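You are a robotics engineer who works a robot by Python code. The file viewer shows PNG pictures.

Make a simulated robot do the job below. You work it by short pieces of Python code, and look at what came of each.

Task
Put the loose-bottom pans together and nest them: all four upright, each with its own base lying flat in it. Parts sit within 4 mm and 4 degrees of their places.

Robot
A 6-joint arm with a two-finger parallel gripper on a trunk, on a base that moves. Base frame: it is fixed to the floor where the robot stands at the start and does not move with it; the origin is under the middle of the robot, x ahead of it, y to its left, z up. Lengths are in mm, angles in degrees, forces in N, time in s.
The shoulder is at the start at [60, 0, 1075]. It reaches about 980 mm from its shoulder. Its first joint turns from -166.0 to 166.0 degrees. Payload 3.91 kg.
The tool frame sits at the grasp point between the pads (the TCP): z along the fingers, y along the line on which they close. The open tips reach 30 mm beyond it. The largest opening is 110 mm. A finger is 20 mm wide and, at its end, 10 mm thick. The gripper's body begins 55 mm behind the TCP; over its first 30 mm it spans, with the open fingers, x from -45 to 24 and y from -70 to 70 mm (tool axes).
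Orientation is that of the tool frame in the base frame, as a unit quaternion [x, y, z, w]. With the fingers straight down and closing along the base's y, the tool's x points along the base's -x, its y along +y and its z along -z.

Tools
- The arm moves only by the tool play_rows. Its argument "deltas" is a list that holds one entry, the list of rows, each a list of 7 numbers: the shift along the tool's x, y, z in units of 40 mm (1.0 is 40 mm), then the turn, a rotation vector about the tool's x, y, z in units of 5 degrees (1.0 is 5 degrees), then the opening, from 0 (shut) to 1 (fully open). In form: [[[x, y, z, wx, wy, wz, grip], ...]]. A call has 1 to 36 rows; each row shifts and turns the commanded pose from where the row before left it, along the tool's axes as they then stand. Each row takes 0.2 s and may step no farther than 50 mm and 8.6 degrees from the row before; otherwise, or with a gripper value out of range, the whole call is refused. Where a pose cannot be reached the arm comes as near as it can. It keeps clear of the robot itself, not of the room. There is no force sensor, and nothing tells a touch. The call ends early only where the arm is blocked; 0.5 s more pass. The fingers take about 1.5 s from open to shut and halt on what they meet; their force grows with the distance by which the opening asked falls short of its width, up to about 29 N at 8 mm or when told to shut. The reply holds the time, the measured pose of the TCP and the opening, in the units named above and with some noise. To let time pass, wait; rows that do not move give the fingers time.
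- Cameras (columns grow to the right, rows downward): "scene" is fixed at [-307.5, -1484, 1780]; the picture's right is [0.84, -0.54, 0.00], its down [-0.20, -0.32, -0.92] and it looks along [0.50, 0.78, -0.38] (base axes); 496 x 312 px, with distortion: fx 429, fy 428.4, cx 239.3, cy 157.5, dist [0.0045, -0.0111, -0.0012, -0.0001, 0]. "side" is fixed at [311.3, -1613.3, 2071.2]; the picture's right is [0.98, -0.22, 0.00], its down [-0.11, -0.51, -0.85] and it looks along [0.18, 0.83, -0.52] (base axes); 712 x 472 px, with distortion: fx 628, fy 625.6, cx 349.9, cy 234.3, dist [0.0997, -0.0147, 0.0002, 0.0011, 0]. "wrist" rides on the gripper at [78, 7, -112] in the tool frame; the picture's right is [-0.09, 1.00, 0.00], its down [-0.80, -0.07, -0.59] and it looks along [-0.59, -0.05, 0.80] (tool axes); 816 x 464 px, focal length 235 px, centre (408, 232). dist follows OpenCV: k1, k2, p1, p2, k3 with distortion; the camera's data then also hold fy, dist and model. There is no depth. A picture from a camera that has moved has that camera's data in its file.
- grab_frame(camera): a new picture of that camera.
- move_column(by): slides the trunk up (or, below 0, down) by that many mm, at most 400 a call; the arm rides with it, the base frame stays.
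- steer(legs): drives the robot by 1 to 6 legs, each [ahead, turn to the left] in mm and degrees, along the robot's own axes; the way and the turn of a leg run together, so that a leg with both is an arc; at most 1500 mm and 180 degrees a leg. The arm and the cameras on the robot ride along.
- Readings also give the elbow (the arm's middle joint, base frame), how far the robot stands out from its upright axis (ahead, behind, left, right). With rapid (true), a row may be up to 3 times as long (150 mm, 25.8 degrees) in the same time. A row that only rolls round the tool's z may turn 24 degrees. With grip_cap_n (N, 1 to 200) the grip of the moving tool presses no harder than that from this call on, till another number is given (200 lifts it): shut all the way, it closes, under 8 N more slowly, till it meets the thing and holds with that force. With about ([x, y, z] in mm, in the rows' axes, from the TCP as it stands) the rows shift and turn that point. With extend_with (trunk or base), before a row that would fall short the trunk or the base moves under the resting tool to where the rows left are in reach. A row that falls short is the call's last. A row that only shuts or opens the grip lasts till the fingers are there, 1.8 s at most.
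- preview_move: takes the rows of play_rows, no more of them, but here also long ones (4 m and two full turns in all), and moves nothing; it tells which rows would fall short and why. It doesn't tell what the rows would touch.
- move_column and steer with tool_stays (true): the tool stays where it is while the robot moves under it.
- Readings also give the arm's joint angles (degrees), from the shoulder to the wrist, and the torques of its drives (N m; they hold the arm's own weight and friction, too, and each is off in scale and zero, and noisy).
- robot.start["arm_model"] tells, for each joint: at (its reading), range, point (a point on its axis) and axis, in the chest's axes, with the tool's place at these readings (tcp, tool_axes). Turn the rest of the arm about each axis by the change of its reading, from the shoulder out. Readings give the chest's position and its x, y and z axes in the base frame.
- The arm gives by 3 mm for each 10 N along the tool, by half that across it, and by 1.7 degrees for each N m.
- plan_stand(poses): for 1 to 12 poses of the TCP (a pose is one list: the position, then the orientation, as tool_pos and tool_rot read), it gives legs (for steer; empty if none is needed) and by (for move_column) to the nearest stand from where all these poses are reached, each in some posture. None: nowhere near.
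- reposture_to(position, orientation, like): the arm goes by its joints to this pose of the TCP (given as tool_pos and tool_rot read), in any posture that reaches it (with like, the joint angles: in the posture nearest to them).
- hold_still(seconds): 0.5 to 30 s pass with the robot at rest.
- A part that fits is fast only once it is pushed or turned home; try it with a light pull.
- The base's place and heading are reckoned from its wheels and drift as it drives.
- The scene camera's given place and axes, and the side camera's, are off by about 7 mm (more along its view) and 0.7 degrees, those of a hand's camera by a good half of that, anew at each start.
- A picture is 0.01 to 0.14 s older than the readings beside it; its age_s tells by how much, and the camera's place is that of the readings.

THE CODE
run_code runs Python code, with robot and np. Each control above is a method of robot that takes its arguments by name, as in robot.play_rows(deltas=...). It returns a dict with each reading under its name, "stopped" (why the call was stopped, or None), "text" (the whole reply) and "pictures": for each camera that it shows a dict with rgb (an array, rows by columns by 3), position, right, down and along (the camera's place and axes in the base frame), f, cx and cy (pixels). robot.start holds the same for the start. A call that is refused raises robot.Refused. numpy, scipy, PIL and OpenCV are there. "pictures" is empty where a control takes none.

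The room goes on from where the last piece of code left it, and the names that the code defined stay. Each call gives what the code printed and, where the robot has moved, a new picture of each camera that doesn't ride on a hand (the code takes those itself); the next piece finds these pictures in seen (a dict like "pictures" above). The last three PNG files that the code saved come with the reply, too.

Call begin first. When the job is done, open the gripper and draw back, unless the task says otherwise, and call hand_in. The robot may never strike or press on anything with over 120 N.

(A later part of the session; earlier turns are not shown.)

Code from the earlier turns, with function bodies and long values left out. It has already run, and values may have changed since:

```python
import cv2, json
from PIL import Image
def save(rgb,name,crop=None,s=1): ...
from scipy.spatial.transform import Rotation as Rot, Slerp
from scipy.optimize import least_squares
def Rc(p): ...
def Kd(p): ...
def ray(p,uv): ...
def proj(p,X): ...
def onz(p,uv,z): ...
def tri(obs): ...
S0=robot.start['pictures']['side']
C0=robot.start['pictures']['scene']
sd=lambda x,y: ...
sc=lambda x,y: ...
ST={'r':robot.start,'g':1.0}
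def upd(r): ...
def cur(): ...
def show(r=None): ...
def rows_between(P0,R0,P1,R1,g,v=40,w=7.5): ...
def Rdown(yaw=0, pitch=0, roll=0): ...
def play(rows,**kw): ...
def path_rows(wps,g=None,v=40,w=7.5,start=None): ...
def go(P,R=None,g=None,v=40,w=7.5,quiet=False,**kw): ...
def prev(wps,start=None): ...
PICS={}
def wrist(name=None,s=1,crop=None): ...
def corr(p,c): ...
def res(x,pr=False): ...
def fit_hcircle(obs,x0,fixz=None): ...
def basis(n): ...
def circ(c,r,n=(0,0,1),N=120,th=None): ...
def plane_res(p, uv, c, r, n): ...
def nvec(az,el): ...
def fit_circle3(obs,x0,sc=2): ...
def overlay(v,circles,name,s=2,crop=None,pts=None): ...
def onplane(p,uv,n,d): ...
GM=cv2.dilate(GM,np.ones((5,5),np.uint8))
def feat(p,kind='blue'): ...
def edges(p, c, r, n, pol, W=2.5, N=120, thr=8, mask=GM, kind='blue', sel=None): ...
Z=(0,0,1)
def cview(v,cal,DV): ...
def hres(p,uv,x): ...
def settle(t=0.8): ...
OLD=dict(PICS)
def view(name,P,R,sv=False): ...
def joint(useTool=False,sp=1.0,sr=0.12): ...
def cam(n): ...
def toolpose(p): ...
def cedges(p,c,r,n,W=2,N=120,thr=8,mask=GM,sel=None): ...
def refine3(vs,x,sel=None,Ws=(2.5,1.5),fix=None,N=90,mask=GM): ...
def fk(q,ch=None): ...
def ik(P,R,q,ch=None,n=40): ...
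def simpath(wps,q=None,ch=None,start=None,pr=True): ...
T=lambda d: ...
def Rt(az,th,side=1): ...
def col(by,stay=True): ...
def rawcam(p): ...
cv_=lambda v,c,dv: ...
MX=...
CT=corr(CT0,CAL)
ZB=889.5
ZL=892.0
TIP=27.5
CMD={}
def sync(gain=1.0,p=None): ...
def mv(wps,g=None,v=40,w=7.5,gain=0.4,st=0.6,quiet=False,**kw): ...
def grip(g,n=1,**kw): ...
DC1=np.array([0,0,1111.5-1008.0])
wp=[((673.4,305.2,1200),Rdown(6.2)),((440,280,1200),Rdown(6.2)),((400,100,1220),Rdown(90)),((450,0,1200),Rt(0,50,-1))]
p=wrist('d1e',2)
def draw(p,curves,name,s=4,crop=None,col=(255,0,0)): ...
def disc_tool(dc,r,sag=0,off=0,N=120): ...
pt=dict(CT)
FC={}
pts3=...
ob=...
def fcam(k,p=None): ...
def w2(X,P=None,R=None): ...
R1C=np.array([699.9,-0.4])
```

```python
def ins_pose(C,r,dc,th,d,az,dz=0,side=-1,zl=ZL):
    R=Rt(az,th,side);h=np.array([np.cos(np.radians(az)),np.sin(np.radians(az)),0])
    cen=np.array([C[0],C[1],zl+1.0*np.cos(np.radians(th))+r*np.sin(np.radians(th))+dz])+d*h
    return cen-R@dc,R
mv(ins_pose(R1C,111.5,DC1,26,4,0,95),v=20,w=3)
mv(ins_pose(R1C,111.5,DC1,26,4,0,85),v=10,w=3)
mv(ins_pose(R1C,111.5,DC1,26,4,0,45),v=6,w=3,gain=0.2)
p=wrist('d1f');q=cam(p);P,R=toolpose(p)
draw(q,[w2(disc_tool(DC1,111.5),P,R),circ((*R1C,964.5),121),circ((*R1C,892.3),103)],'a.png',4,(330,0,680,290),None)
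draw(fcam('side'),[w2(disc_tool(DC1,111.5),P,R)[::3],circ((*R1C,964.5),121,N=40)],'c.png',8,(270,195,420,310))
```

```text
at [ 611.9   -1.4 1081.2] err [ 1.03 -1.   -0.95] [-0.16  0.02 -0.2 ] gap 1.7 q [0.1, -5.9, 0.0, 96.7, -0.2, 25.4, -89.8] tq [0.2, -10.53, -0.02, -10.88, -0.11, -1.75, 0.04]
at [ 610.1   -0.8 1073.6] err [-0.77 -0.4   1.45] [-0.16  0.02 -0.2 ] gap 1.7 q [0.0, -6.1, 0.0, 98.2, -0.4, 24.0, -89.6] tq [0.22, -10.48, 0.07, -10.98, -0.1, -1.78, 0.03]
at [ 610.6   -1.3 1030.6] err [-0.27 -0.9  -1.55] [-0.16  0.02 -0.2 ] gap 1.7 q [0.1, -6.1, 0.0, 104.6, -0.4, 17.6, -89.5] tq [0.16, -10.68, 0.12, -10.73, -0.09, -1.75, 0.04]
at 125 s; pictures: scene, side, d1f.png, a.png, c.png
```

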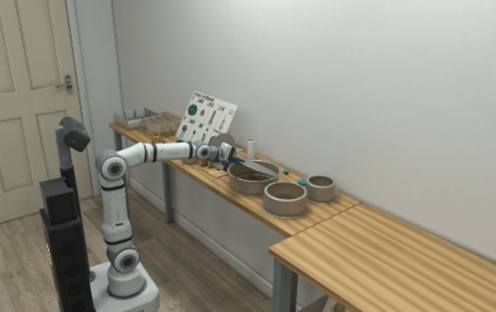

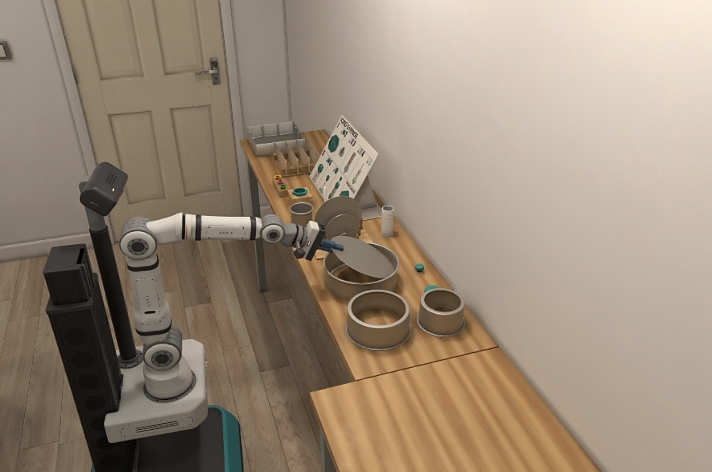

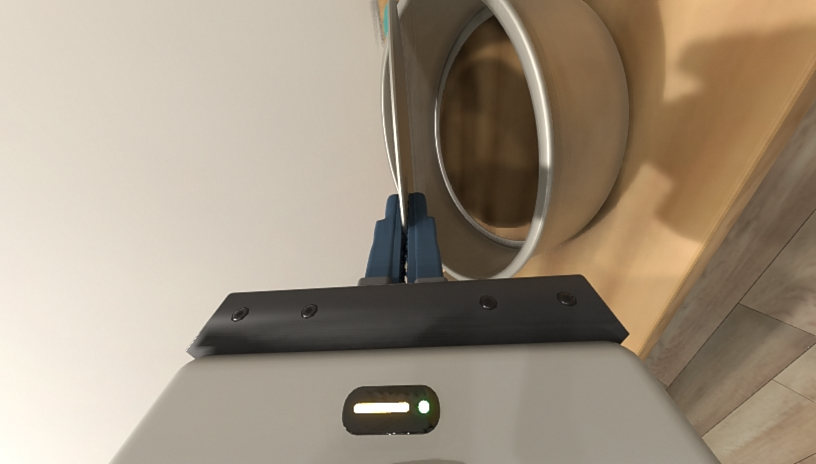

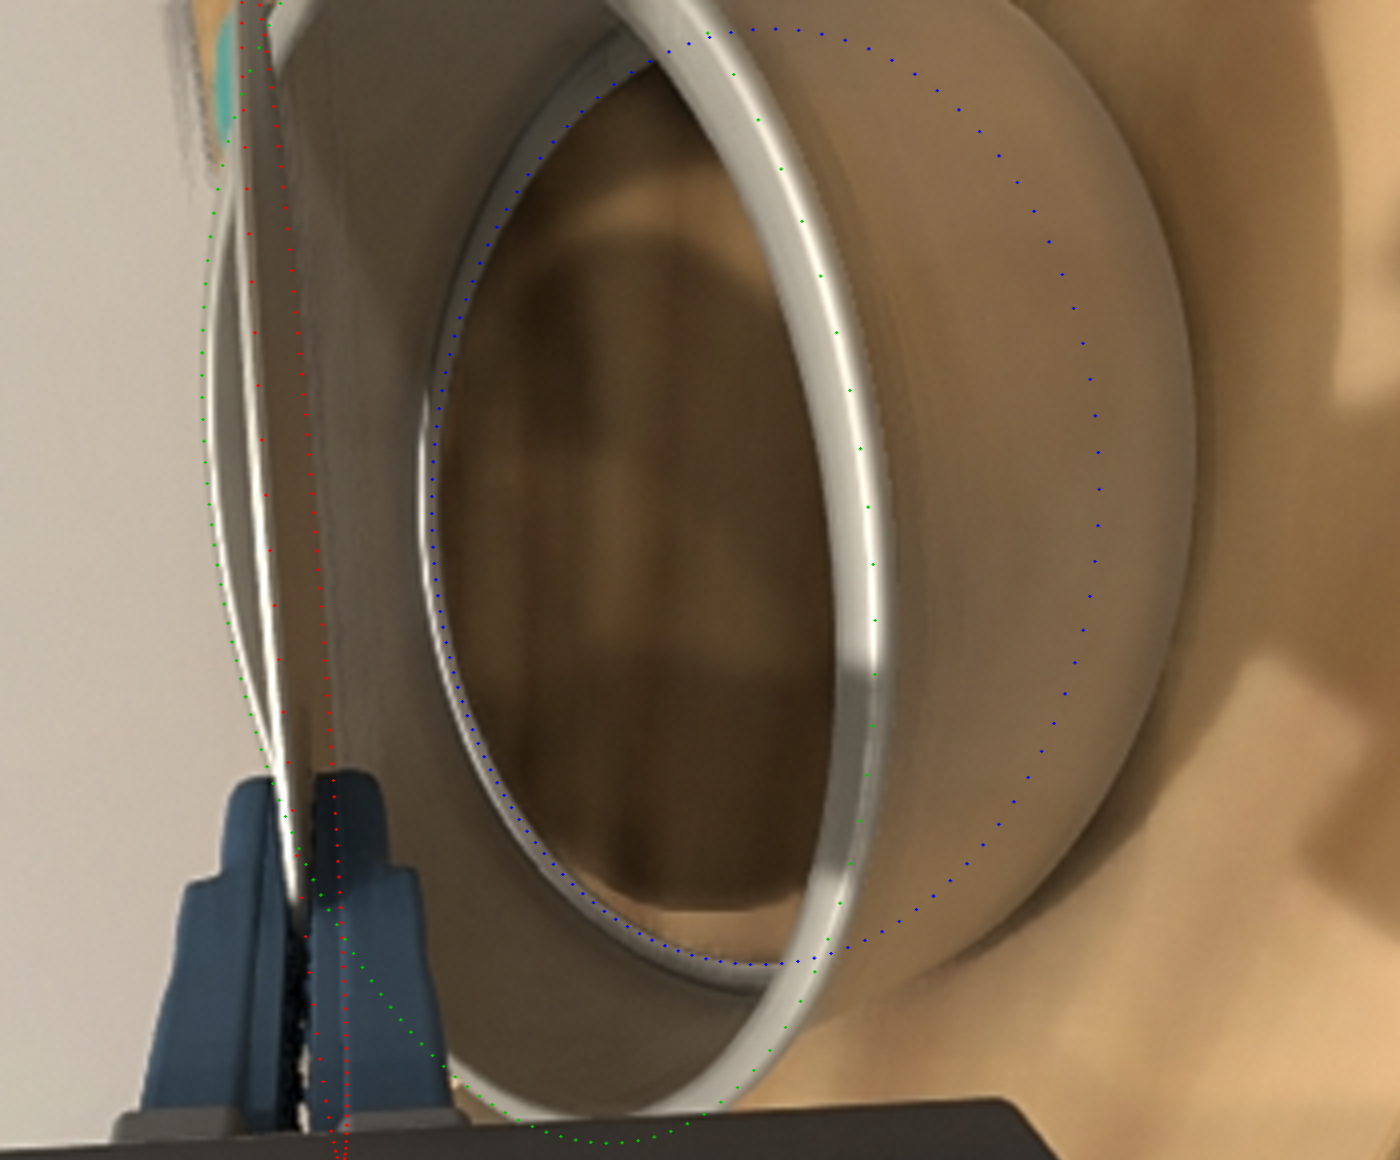

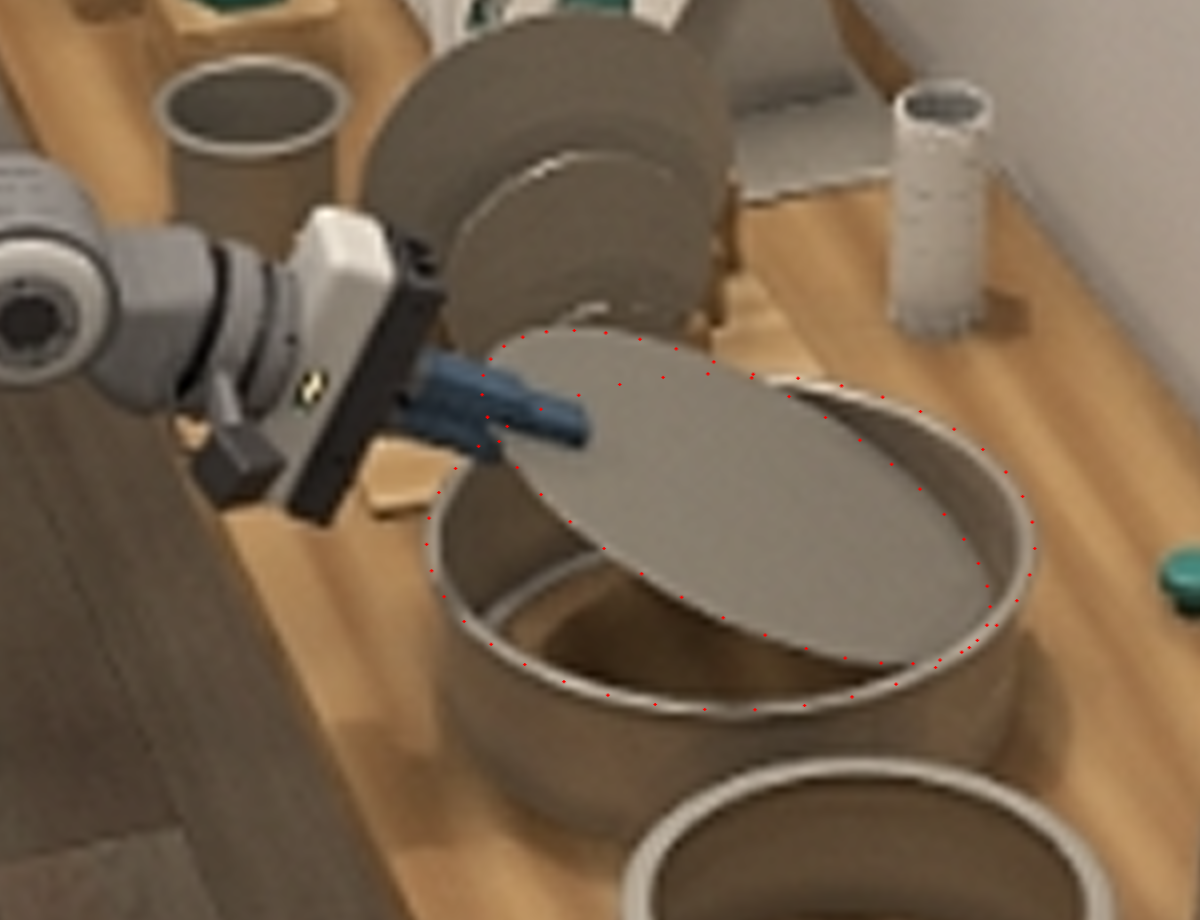

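```python
mv(ins_pose(R1C,111.5,DC1,26,5,0,20),v=4,w=3,gain=0)
mv(ins_pose(R1C,111.5,DC1,26,7,0,8),v=3,w=3,gain=0)
mv(ins_pose(R1C,111.5,DC1,26,9,0,3),v=2,w=3,gain=0)
p=wrist('d1g');q=cam(p);P,R=toolpose(p)
X=w2(disc_tool(DC1,111.5),P,R);print('lowest',X[X[:,2].argmin()])
draw(q,[X,circ((*R1C,964.5),121),circ((*R1C,892.3),103)],'a.png',4,(280,0,630,290),None)
```

```text
at [ 612.1   -1.5 1008. ] err [ 0.23 -1.1   0.85] [-0.16  0.02 -0.2 ] gap 1.7 q [0.0, -5.6, 0.0, 107.9, -0.7, 13.8, -89.3] tq [0.15, -11.2, -0.08, -10.75, -0.08, -1.77, 0.03]
at [614.4  -1.4 994.6] err [ 0.53 -1.   -0.55] [-0.16  0.02 -0.2 ] gap 1.7 q [0.0, -5.1, 0.0, 109.3, -0.9, 11.9, -89.1] tq [0.16, -11.14, 0.01, -10.8, -0.09, -1.74, 0.03]
at [616.1  -1.5 988.6] err [ 0.23 -1.1  -1.55] [-0.16  0.02 -0.2 ] gap 1.7 q [0.0, -4.8, 0.0, 109.8, -0.9, 11.1, -89.0] tq [0.09, -11.26, 0.07, -10.84, -0.08, -1.76, 0.05]
lowest [809.24  -1.43 894.2 ]
at 131 s; pictures: scene, side, d1g.png, a.png
```

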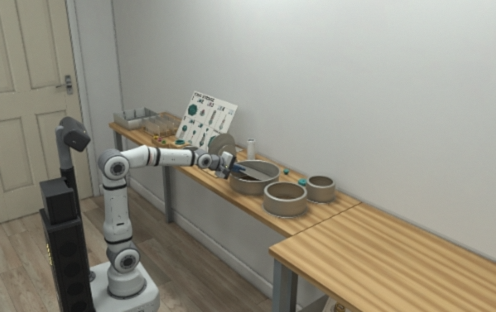

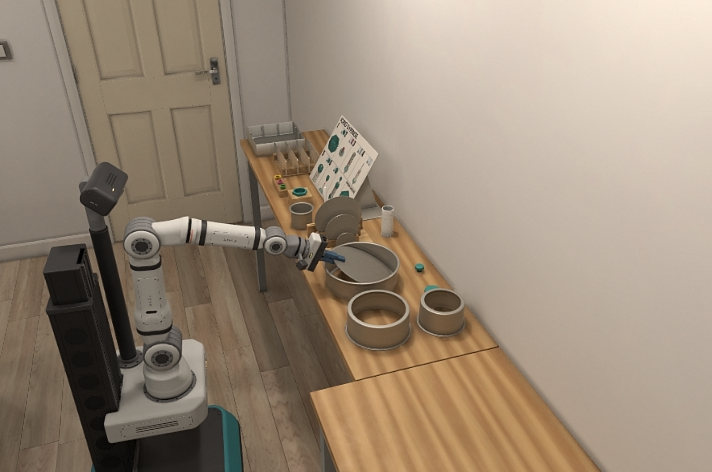

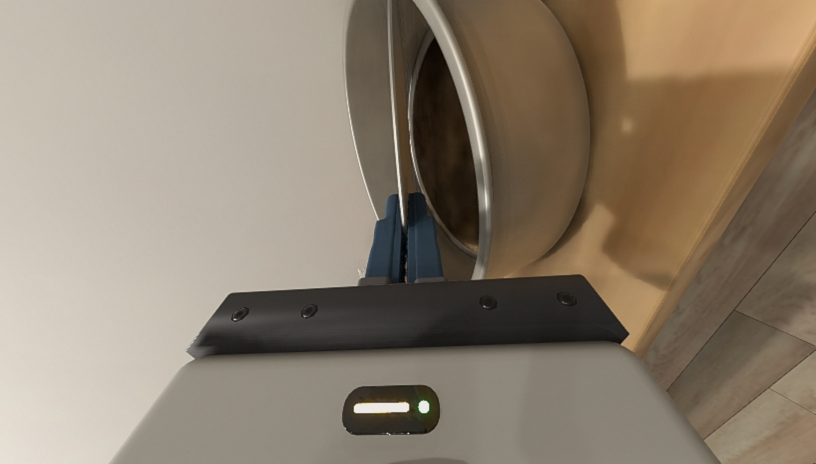

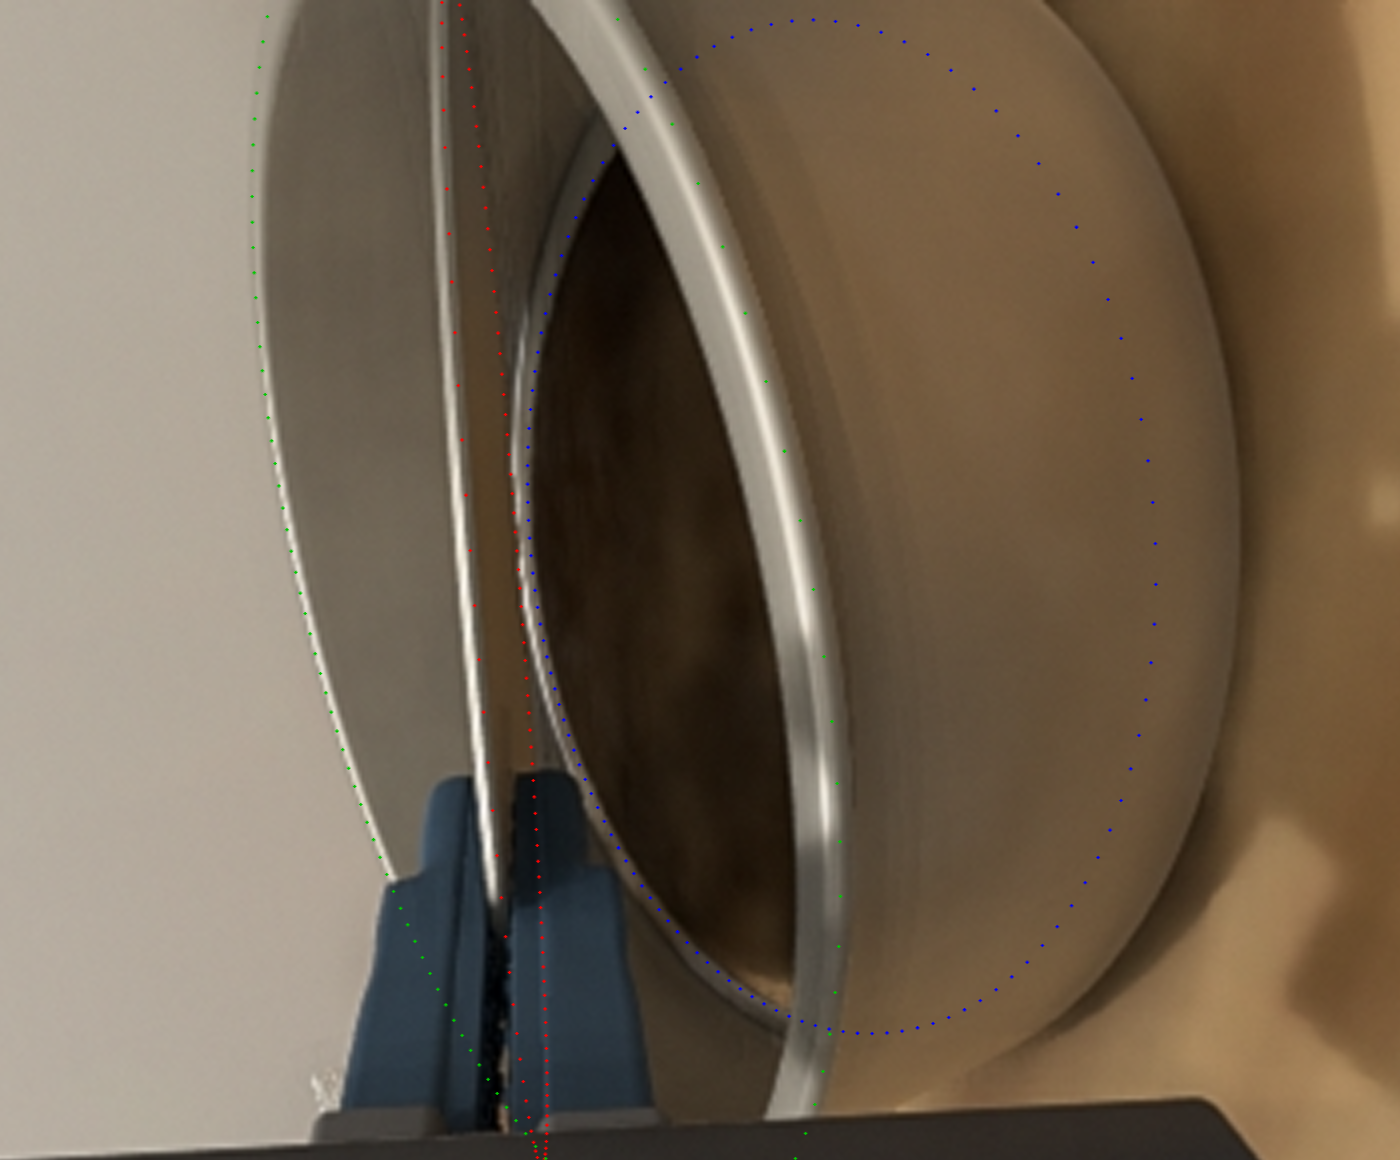

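```python
def epose(L,r,th,psi,a,gap,az,side=-1):
    h=np.array([np.cos(np.radians(az)),np.sin(np.radians(az)),0])
    E=np.array(L)+2*r*(-h*np.cos(np.radians(th))+np.array([0,0,1.])*np.sin(np.radians(th)))
    R=Rt(az,psi,side);return E+side*R[:,1]*gap/2-(TIP-a)*R[:,2],R
def mvg(steps,**kw):
    # steps: (pose,gap) one row group each
    rows=[];P0,R0=CMD['P'],CMD['R']
    for (P1,R1),gp in steps:
        rows+=rows_between(P0,R0,P1,R1,gp/110.,kw.get('v',8),kw.get('w',3));P0,R0=P1,R1
    ST['g']=gp/110.;r=play(rows);CMD['P'],CMD['R']=P0,R0;settle(0.5)
    print('at',cur()[0],'err',cur()[0]-P0,'gap',ST['r']['finger_gap'],'tq',ST['r']['joint torques'],r['stopped'])
mv(ins_pose(R1C,111.5,DC1,26,10,0,1),v=2,w=3,gain=0)
Pc,Rc_=CMD['P'],CMD['R'];L1=Pc+Rc_@(DC1+np.array([0,1,111.5]));print(L1)
mvg([(epose(L1,111.5,25,26,35.5,10,0),10)])
p=wrist('d1h')
mvg([(epose(L1,111.5,25,26+(g-10)*0.25,35.5,g,0),g) for g in (18,26,34,42,50,58)])
p=wrist('d1i');q=cam(p)
draw(q,[circ((*R1C,964.5),121),circ((*R1C,892.3),103)],'a.png',3,(230,0,680,300),None)
```

```text
at [617.4  -0.6 987. ] err [ 0.53 -0.2  -1.15] [-0.16  0.02 -0.2 ] gap 1.7 q [0.1, -4.6, 0.0, 109.9, -0.4, 10.7, -89.5] tq [0.53, -10.97, -0.19, -10.81, -0.12, -1.73, 0.05]
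[809.68  -0.4  893.  ]
at [617.5  -1.  988.7] err [ 0.55 -0.6   0.47] gap 9.6 tq [0.24, -10.71, 0.07, -9.77, -0.09, -1.38, 0.03] None
at [ 632.3   -1.4 1005.1] err [ 0.57 -1.   -0.07] gap 58.5 tq [-0.01, -12.37, 0.1, -9.76, -0.03, -1.36, 0.04] None
at 135 s; pictures: scene, side, d1h.png, d1i.png, a.png
```

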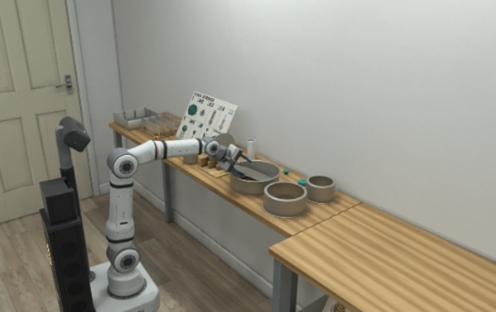

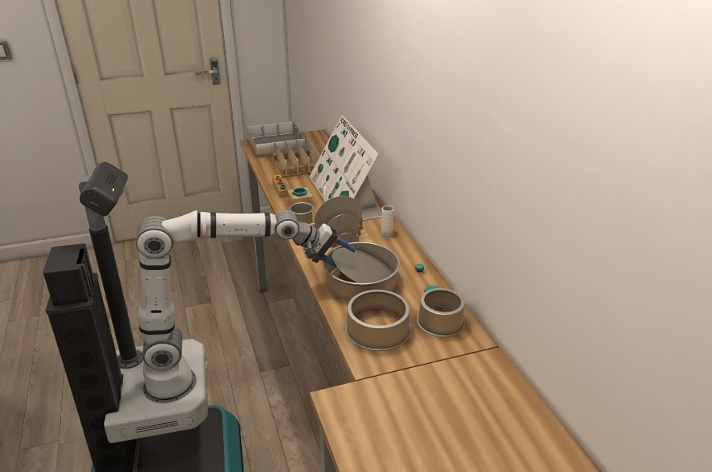

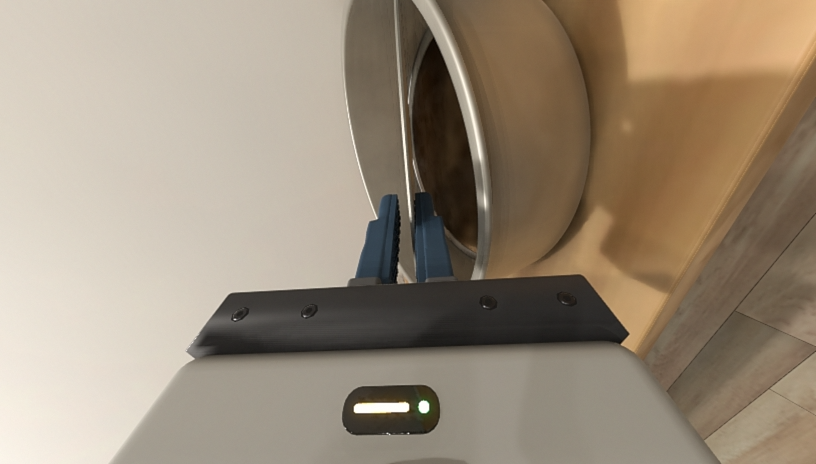

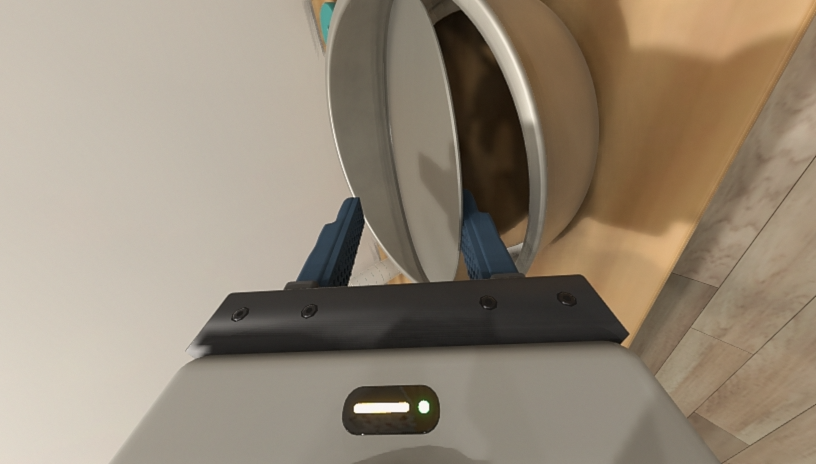

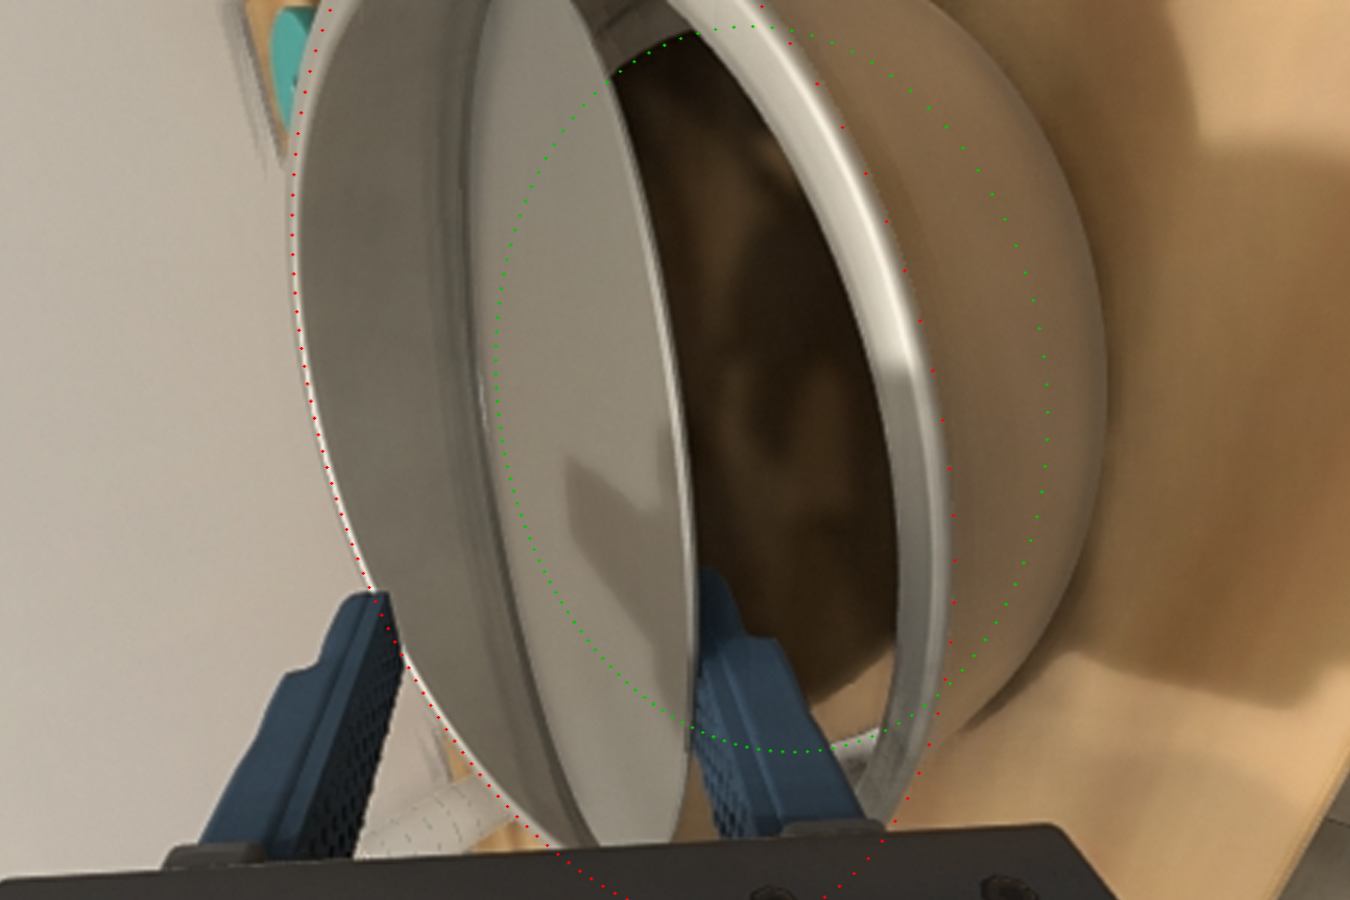

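```python
mvg([(epose(L1,111.5,25-(ps-38)/36*2,ps,35.5,58,0),58) for ps in np.arange(42,75,4)])
p=wrist('d1j')
mvg([(epose(L1,111.5,23,74,a,58,0),58) for a in (28,20,12,8)],v=4)
mvg([(epose(L1,111.5,23-(8-a)*0.2,74,a,58,0),58) for a in (4,0,-4,-8)],v=2)
mv((CMD['P']+np.array([0,0,60]),None),v=15)
p=wrist('d1k',2)
```

```text
at [634.8  -1.3 980.2] err [ 0.31 -0.9  -0.24] gap 58.5 tq [0.29, -17.7, -0.06, -8.8, -0.11, -0.74, 0.05] None
at [ 626.7   -0.5 1007.8] err [-0.21 -0.1   0.93] gap 58.3 tq [0.19, -17.07, -0.06, -8.53, -0.09, -0.4, 0.06] None
at [ 618.2   -0.7 1009.7] err [ 0.25 -0.3  -0.96] gap 58.3 tq [0.16, -16.15, -0.11, -8.65, -0.08, -0.4, 0.05] None
at [ 617.    -1.1 1069.4] err [-0.95 -0.7  -1.26] [ 0.11 -0.01 -0.23] gap 58.3 q [0.2, 19.2, 0.0, 50.3, 0.1, 94.6, -90.0] tq [0.31, -17.68, -0.09, -7.62, -0.08, -0.41, 0.06]
at 146 s; pictures: scene, side, d1j.png, d1k.png
```

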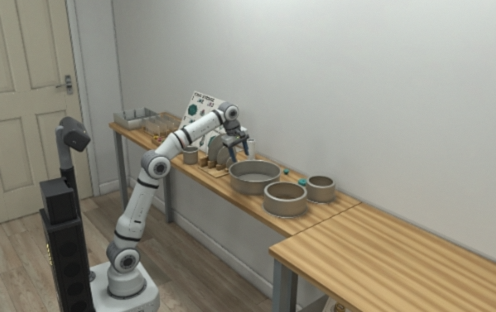

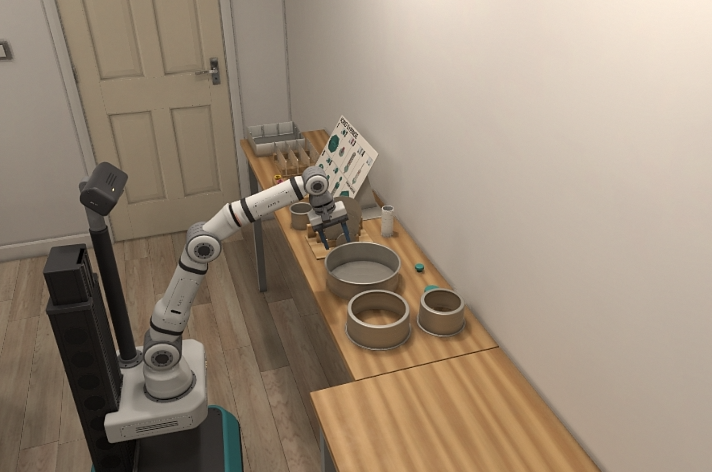

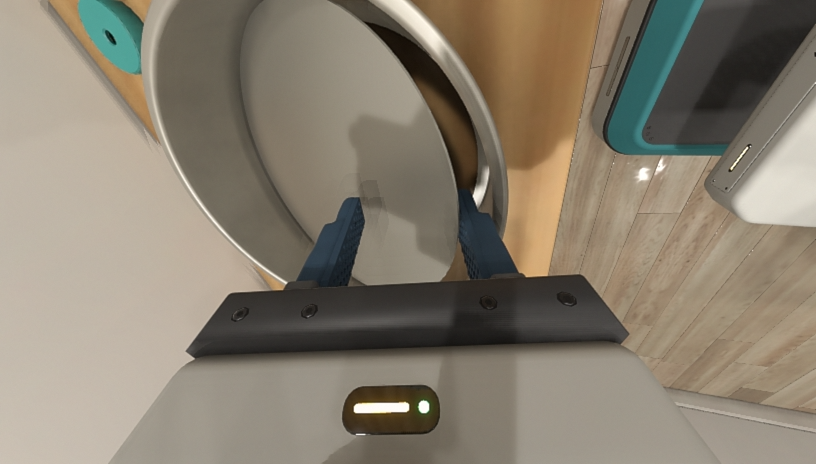

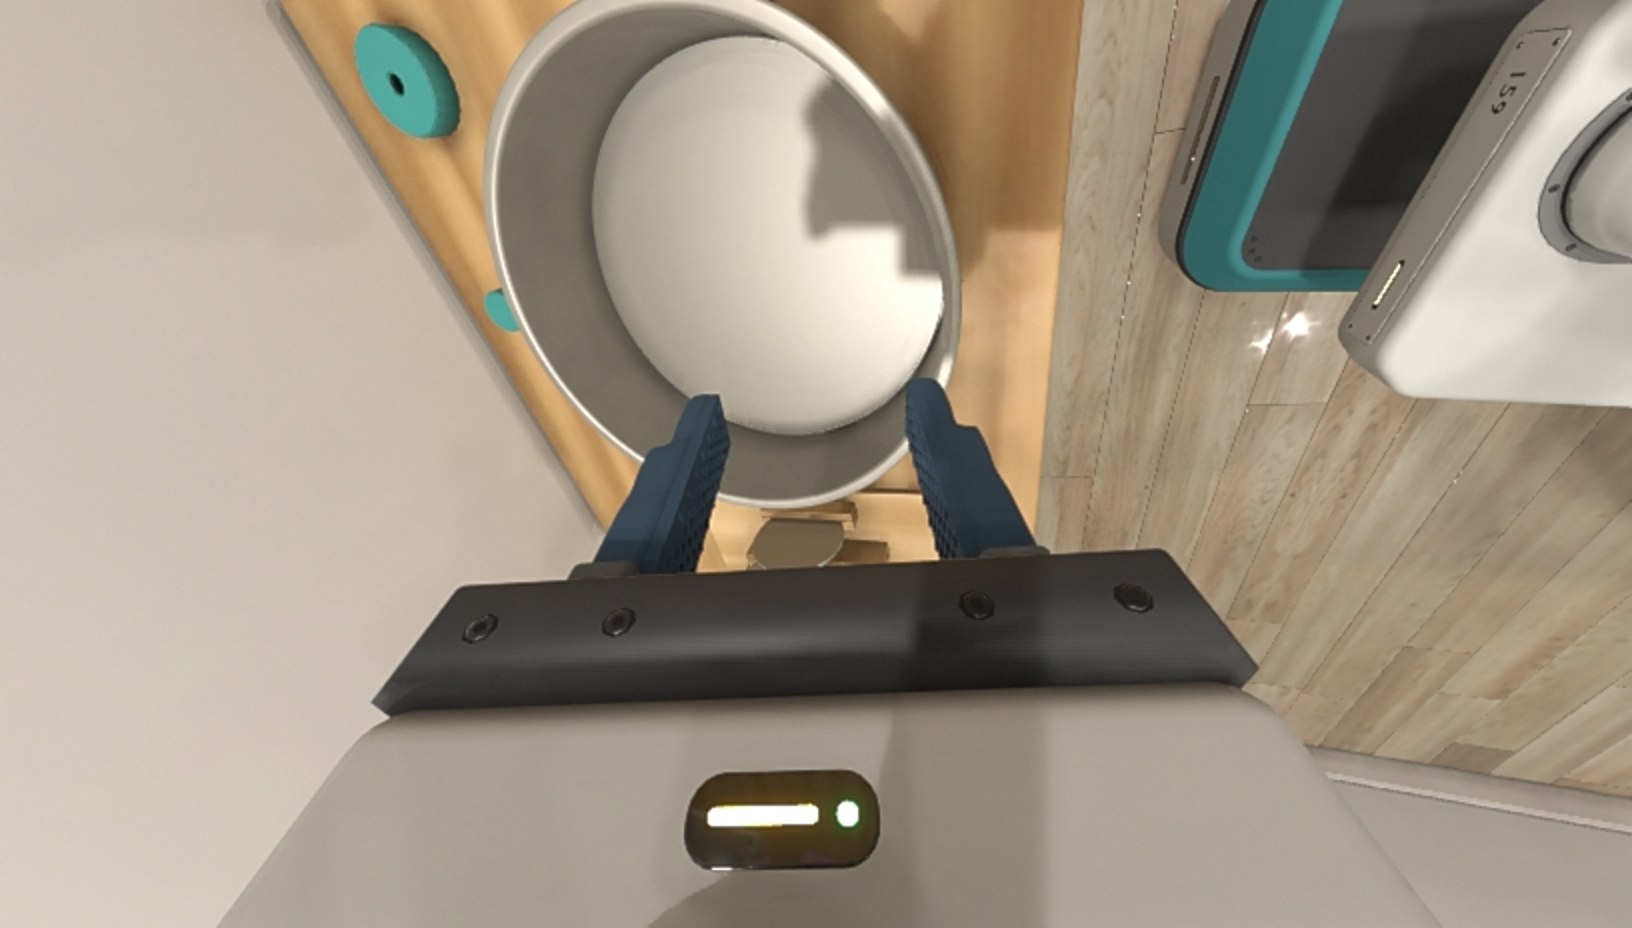

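```python
mv(((560,-20,1130),Rt(0,70,-1)),g=1.0)
col(340);settle();sync(1.0)
def view(name,P,R,sv=False,**kw):
    mv((P,R),quiet=True,st=0.8,**kw);p=wrist();PICS[name]=p
    if sv: save(p['rgb'],name+'.png',None,2)
    return p
view('a1',(690,-10,1130),Rdown(60))
view('a2',(730,-10,1130),Rdown(0))
view('a3',(700,-120,1130),Rdown(-30),True)
def ring_fit(vs,c,Ro,z=964.45,Ws=(5,2.5,1.5),mask=GM):
    # outer and inner edge of the bright rim; returns centre, z
    x=np.array([c[0],c[1],z],float);cams=[cam(v) for v in vs]
    for W in Ws:
        E=[(q,dr,edges(q,x,Ro+dr,Z,pol,W,90,thr=10,mask=mask)) for q in cams for dr,pol in ((0,-1),(-5.45,1))]
        f=lambda y:np.concatenate([hres(q,e,np.r_[x+y,Ro+dr]) for q,dr,e in E if len(e)>3])
        s_=least_squares(f,np.zeros(3),loss='soft_l1',f_scale=0.4);x+=s_.x
    return x,np.median(np.abs(s_.fun)),len(s_.fun)
def disc_fit(vs,c,r,z,Ws=(5,2.5,1.5),mask=GM):
    x=np.array([c[0],c[1],z,0,0],float);cams=[cam(v) for v in vs];nn=lambda x:(np.radians(x[3]),np.radians(x[4]),1)
    for W in Ws:
        E=[(q,edges(q,x[:3],r,nn(x),-1,W,90,thr=8,mask=mask)) for q in cams]
        f=lambda y:np.concatenate([plane_res(q,e,(x+y)[:3],r,nn(x+y)) for q,e in E if len(e)>3])
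        s_=least_squares(f,np.zeros(5),loss='soft_l1',f_scale=0.4,jac='3-point');x+=s_.x
    return x,np.median(np.abs(s_.fun)),len(s_.fun)
rf=ring_fit(['a1','a2','a3'],(703,0),121);print('ring',rf);R1C=rf[0][:2]
print('disc',disc_fit(['a1','a2','a3'],R1C,111.5,894))
overlay('a2',[((*R1C,964.5),121,Z),((*R1C,894),111.5,Z)],'a.png',4,(260,0,560,260))
```

```text
at [ 561.2  -19.1 1131.5] err [1.2 0.9 1.5] [-0.15  0.13 -0.11] gap 109.7 q [2.6, 12.0, 0.0, 50.6, 0.7, 97.5, -92.3] tq [0.19, -14.25, -0.06, -7.27, -0.1, -0.51, 0.05]
column [-0.3, -0.2, 1072.8] None
t 153.4 pos [ 560.8  -19.1 1130.8] x [-0.002, -1.0, 0.003] z [0.34, -0.003, -0.94] gap 109.7 q [2.6, 7.3, 0.0, 111.0, 1.0, 42.0, -93.1] stop None
ring (array([703.92,  -1.5 , 964.97]), np.float64(0.4480575447674898), 375)
disc (array([703.56,  -0.5 , 895.11,  -2.51,   1.07]), np.float64(0.34504417665558046), 211)
at 162 s; pictures: scene, side, a3.png, a.png
```

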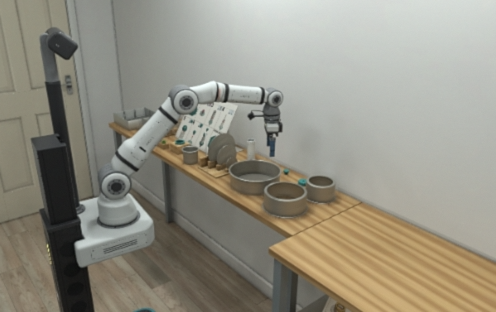

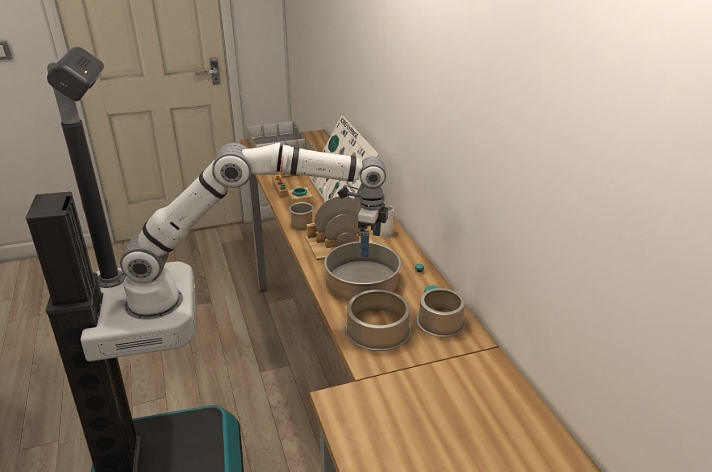

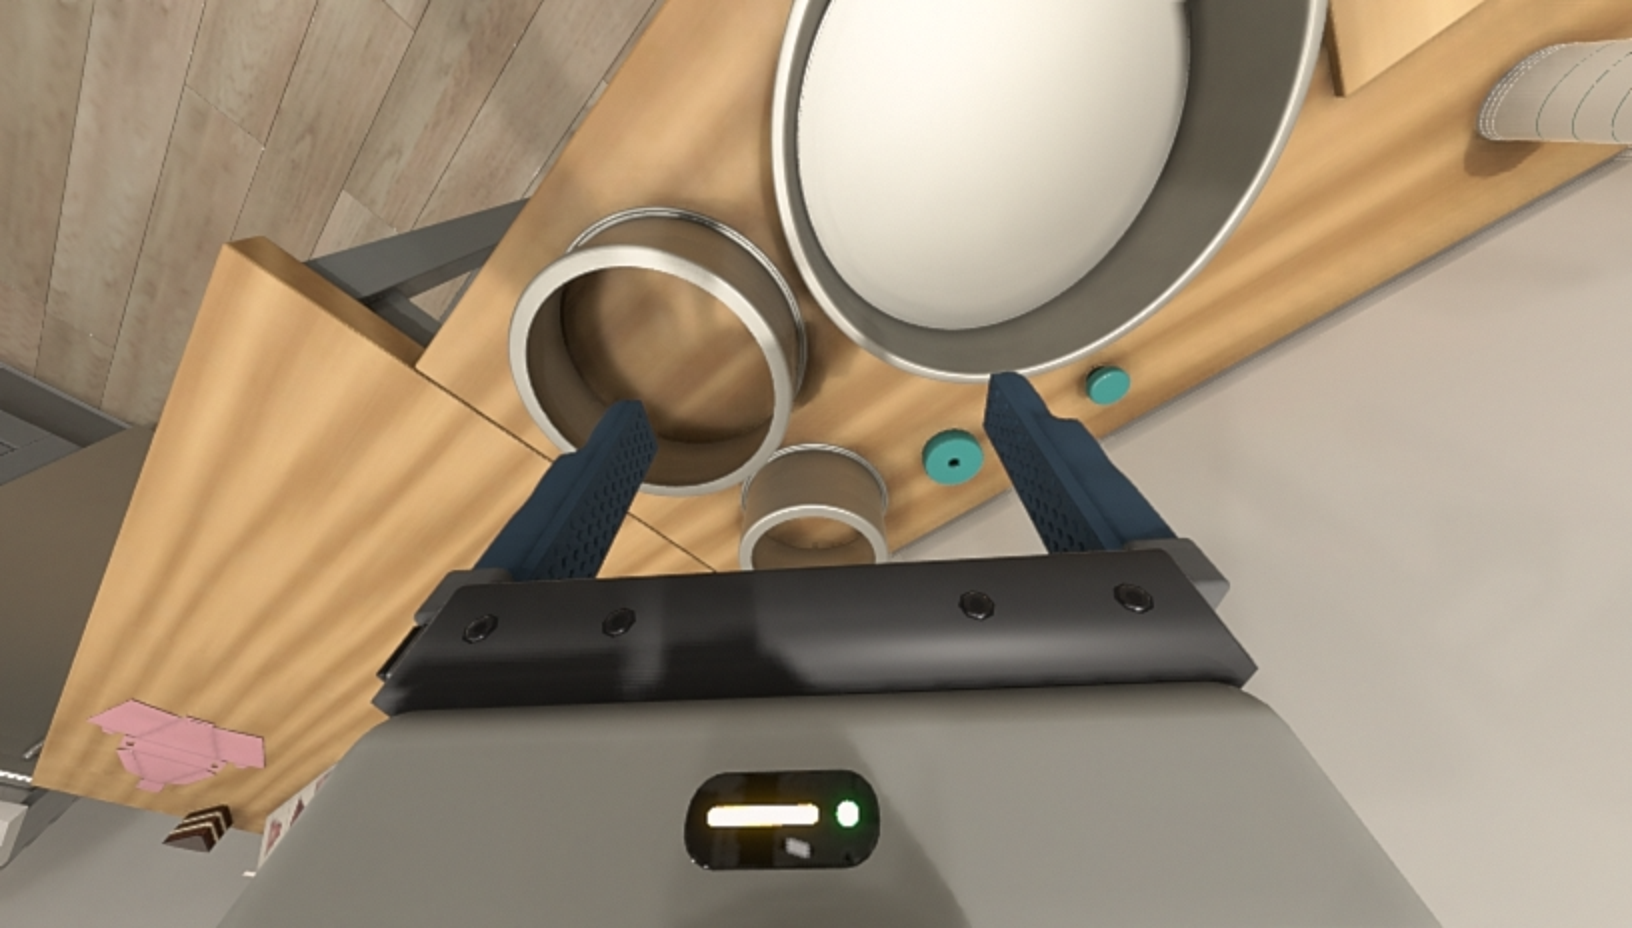

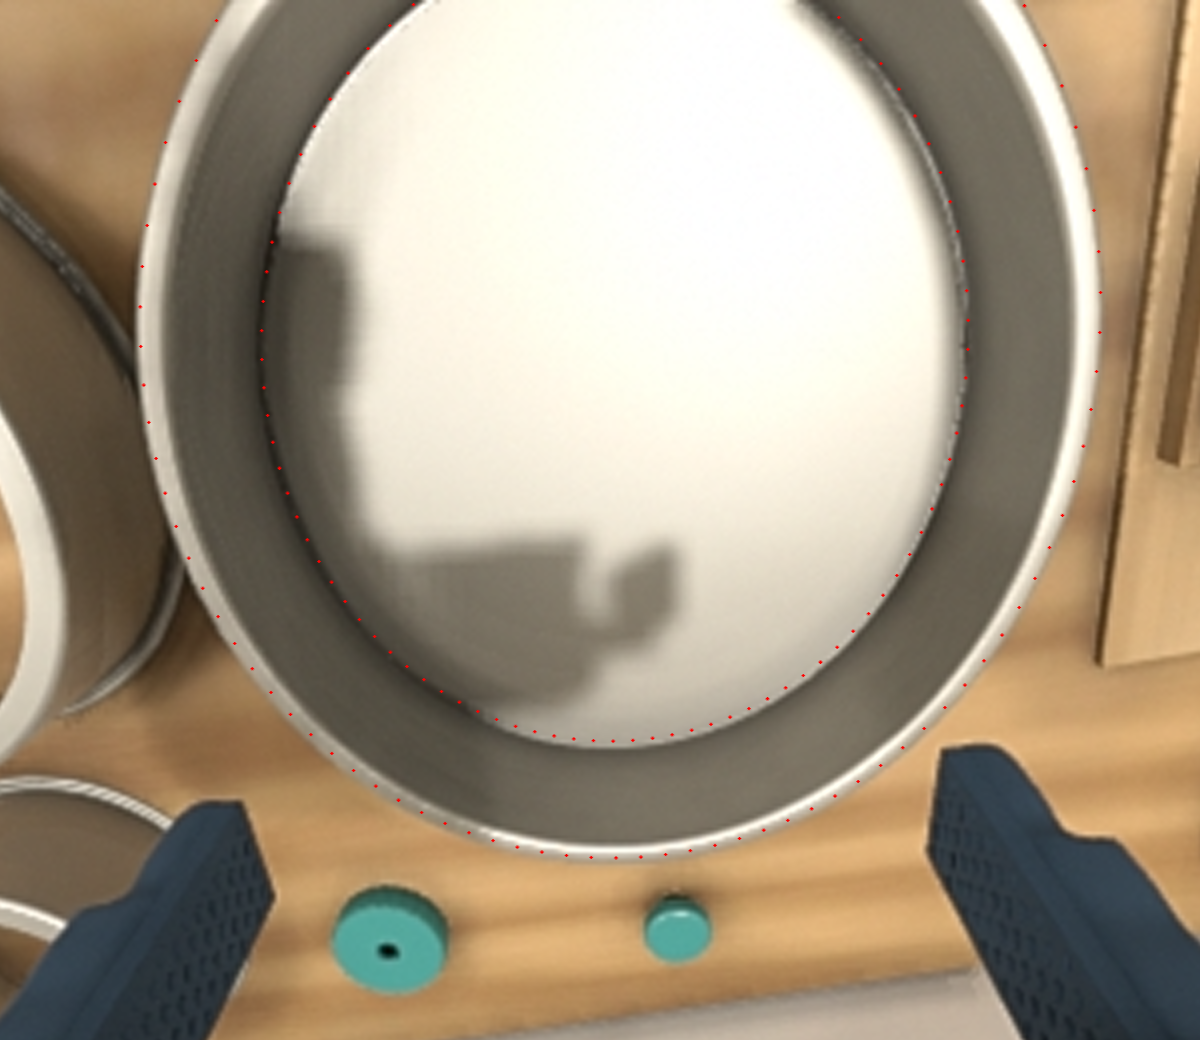

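```python
def hole_fit(vs,c,Ri,z=965.7,Ws=(5,2.5,1.5),mask=GM,fixz=False):
    x=np.array([c[0],c[1],z],float);cams=[cam(v) for v in vs]
    for W in Ws:
        E=[(q,edges(q,x,Ri,Z,1,W,90,thr=12,mask=mask)) for q in cams]
        f=lambda y:np.r_[np.concatenate([hres(q,e,np.r_[x+y,Ri]) for q,e in E if len(e)>3]),y[2]*(100 if fixz else 0)]
        s_=least_squares(f,np.zeros(3),loss='soft_l1',f_scale=0.4);x+=s_.x
    return x,np.median(np.abs(s_.fun)),len(s_.fun)
print(hole_fit(['a1','a2','a3'],(693.6,-242.3),77.5),hole_fit(['a2','a3'],(882,-249.3),52))
# bench edge, refit with the new calibration
EP=np.vstack([onz(cam(OLD[v] if v in OLD else v),np.array(pts)/2,ZB) for v,pts in [('v8',[(0,170),(400,121),(800,78)]),('v7',[(6,64),(300,17)]),('a3',[(416,369),(533,195),(663,0)]),('t3',[(428,267),(640,140),(860,10)])]])
print(EP);ep=np.polyfit(EP[:,1],EP[:,0],1);print(ep,EP[:,0]-np.polyval(ep,EP[:,1]))
NB=np.array([1,-ep[0]]);NB/=np.linalg.norm(NB);AZB=np.degrees(np.arctan2(NB[1],NB[0]));print(AZB)
E0=np.array([np.polyval(ep,-255),-255.]);print(E0)
for side in (1,-1):
  for q_ in ([45,50,0,135,-45,-95,90*side],):
    q,e=ik(np.r_[E0-90*NB,927],Rt(AZB,0,side),q_);print(q,e)
    Rg=Rt(AZB,0,side);rz=lambda a:Rot.from_euler('z',a,degrees=True).as_matrix()
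    simpath([(np.r_[E0-35*NB,927],Rg),(np.r_[E0-35*NB,1060],Rg),(np.r_[E0-35*NB,1060],Rg@rz(-90*side)),(np.r_[E0-35*NB,1060],Rg@rz(-179.9*side)),(np.r_[E0-35*NB,927],None)],q)
mv(((693.6,-242.3-83,1040),Rdown(0)),g=40/110)
p=wrist('r2a',2)
```

```text
(array([ 693.98, -242.28,  966.87]), np.float64(0.20330029685528292), 177) (array([ 881.19, -247.81,  968.51]), np.float64(0.10028401338493595), 81)
[[ 573.2  -323.75  889.5 ]
 [ 534.33   17.85  889.5 ]
 [ 502.8   324.71  889.5 ]
 [ 583.16 -427.84  889.5 ]
 [ 553.78 -195.96  889.5 ]
 [ 587.32 -430.92  889.5 ]
 [ 565.65 -248.44  889.5 ]
 [ 549.26 -113.82  889.5 ]
 [ 583.24 -427.34  889.5 ]
 [ 567.95 -253.77  889.5 ]
 [ 558.11 -135.87  889.5 ]]
[ -0.11 537.9 ] [-0.06 -1.62  0.35 -1.46 -5.52  2.37  0.62 -1.07 -1.33  2.34  5.37]
6.231052239770393
[ 565.75 -255.  ]
[ 53.42  50.53   0.   131.55 -59.68 -91.06  88.21] 6.8950537369525675e-06
[ 531. -259.  927.] q [ 46.  51.   0. 127. -53. -89.  92.] maxstep 3.7 err 0.0 min|q6| 89  elbow [ 291. -243. 1295.]
[ 531. -259. 1060.] q [ 46.  30.   0. 131. -54. -79. 105.] maxstep 3.5 err 0.0 min|q6| 79  elbow [ 222. -170. 1399.]
[ 531. -259. 1060.] q [ 46.  30.   0. 131. -54. -79.  15.] maxstep 4.1 err 0.0 min|q6| 79  elbow [ 222. -170. 1399.]
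[ 531. -259. 1060.] q [ 46.  30.   0. 131. -54. -79. -75.] maxstep 4.1 err 0.0 min|q6| 79  elbow [ 222. -170. 1399.]
[ 531. -259.  927.] q [ 46.  51.   0. 127. -53. -89. -88.] maxstep 3.5 err 0.0 min|q6| 81  elbow [ 291. -243. 1295.]
[ 53.42  50.53   0.   131.55 -59.68 -91.06 -91.79] 6.89250861670832e-06
[ 531. -259.  927.] q [ 46.  51.   0. 127. -53. -89. -88.] maxstep 3.7 err 0.0 min|q6| 89  elbow [ 291. -243. 1295.]
[ 531. -259. 1060.] q [ 46.  30.   0. 131. -54. -79. -75.] maxstep 3.5 err 0.0 min|q6| 79  elbow [ 222. -170. 1399.]
[ 531. -259. 1060.] q [ 46.  30.   0. 131. -54. -79.  15.] maxstep 4.1 err 0.0 min|q6| 79  elbow [ 222. -170. 1399.]
[ 531. -259. 1060.] q [ 46.  30.   0. 131. -54. -79. 105.] maxstep 4.1 err 0.0 min|q6| 79  elbow [ 222. -170. 1399.]
[ 531. -259.  927.] q [ 46.  51.   0. 127. -53. -89.  92.] maxstep 3.5 err 0.0 min|q6| 81  elbow [ 291. -243. 1295.]
at [ 693.7 -325.4 1039.3] err [ 0.1 -0.1 -0.7] [ 0.    0.23 -0.23] gap 39.9 q [27.1, 53.0, 0.0, 48.7, -0.1, 78.4, -27.0] tq [0.06, -28.37, 0.23, -8.3, -0.09, -0.08, 0.08]
at 164 s; pictures: scene, side, r2a.png
```

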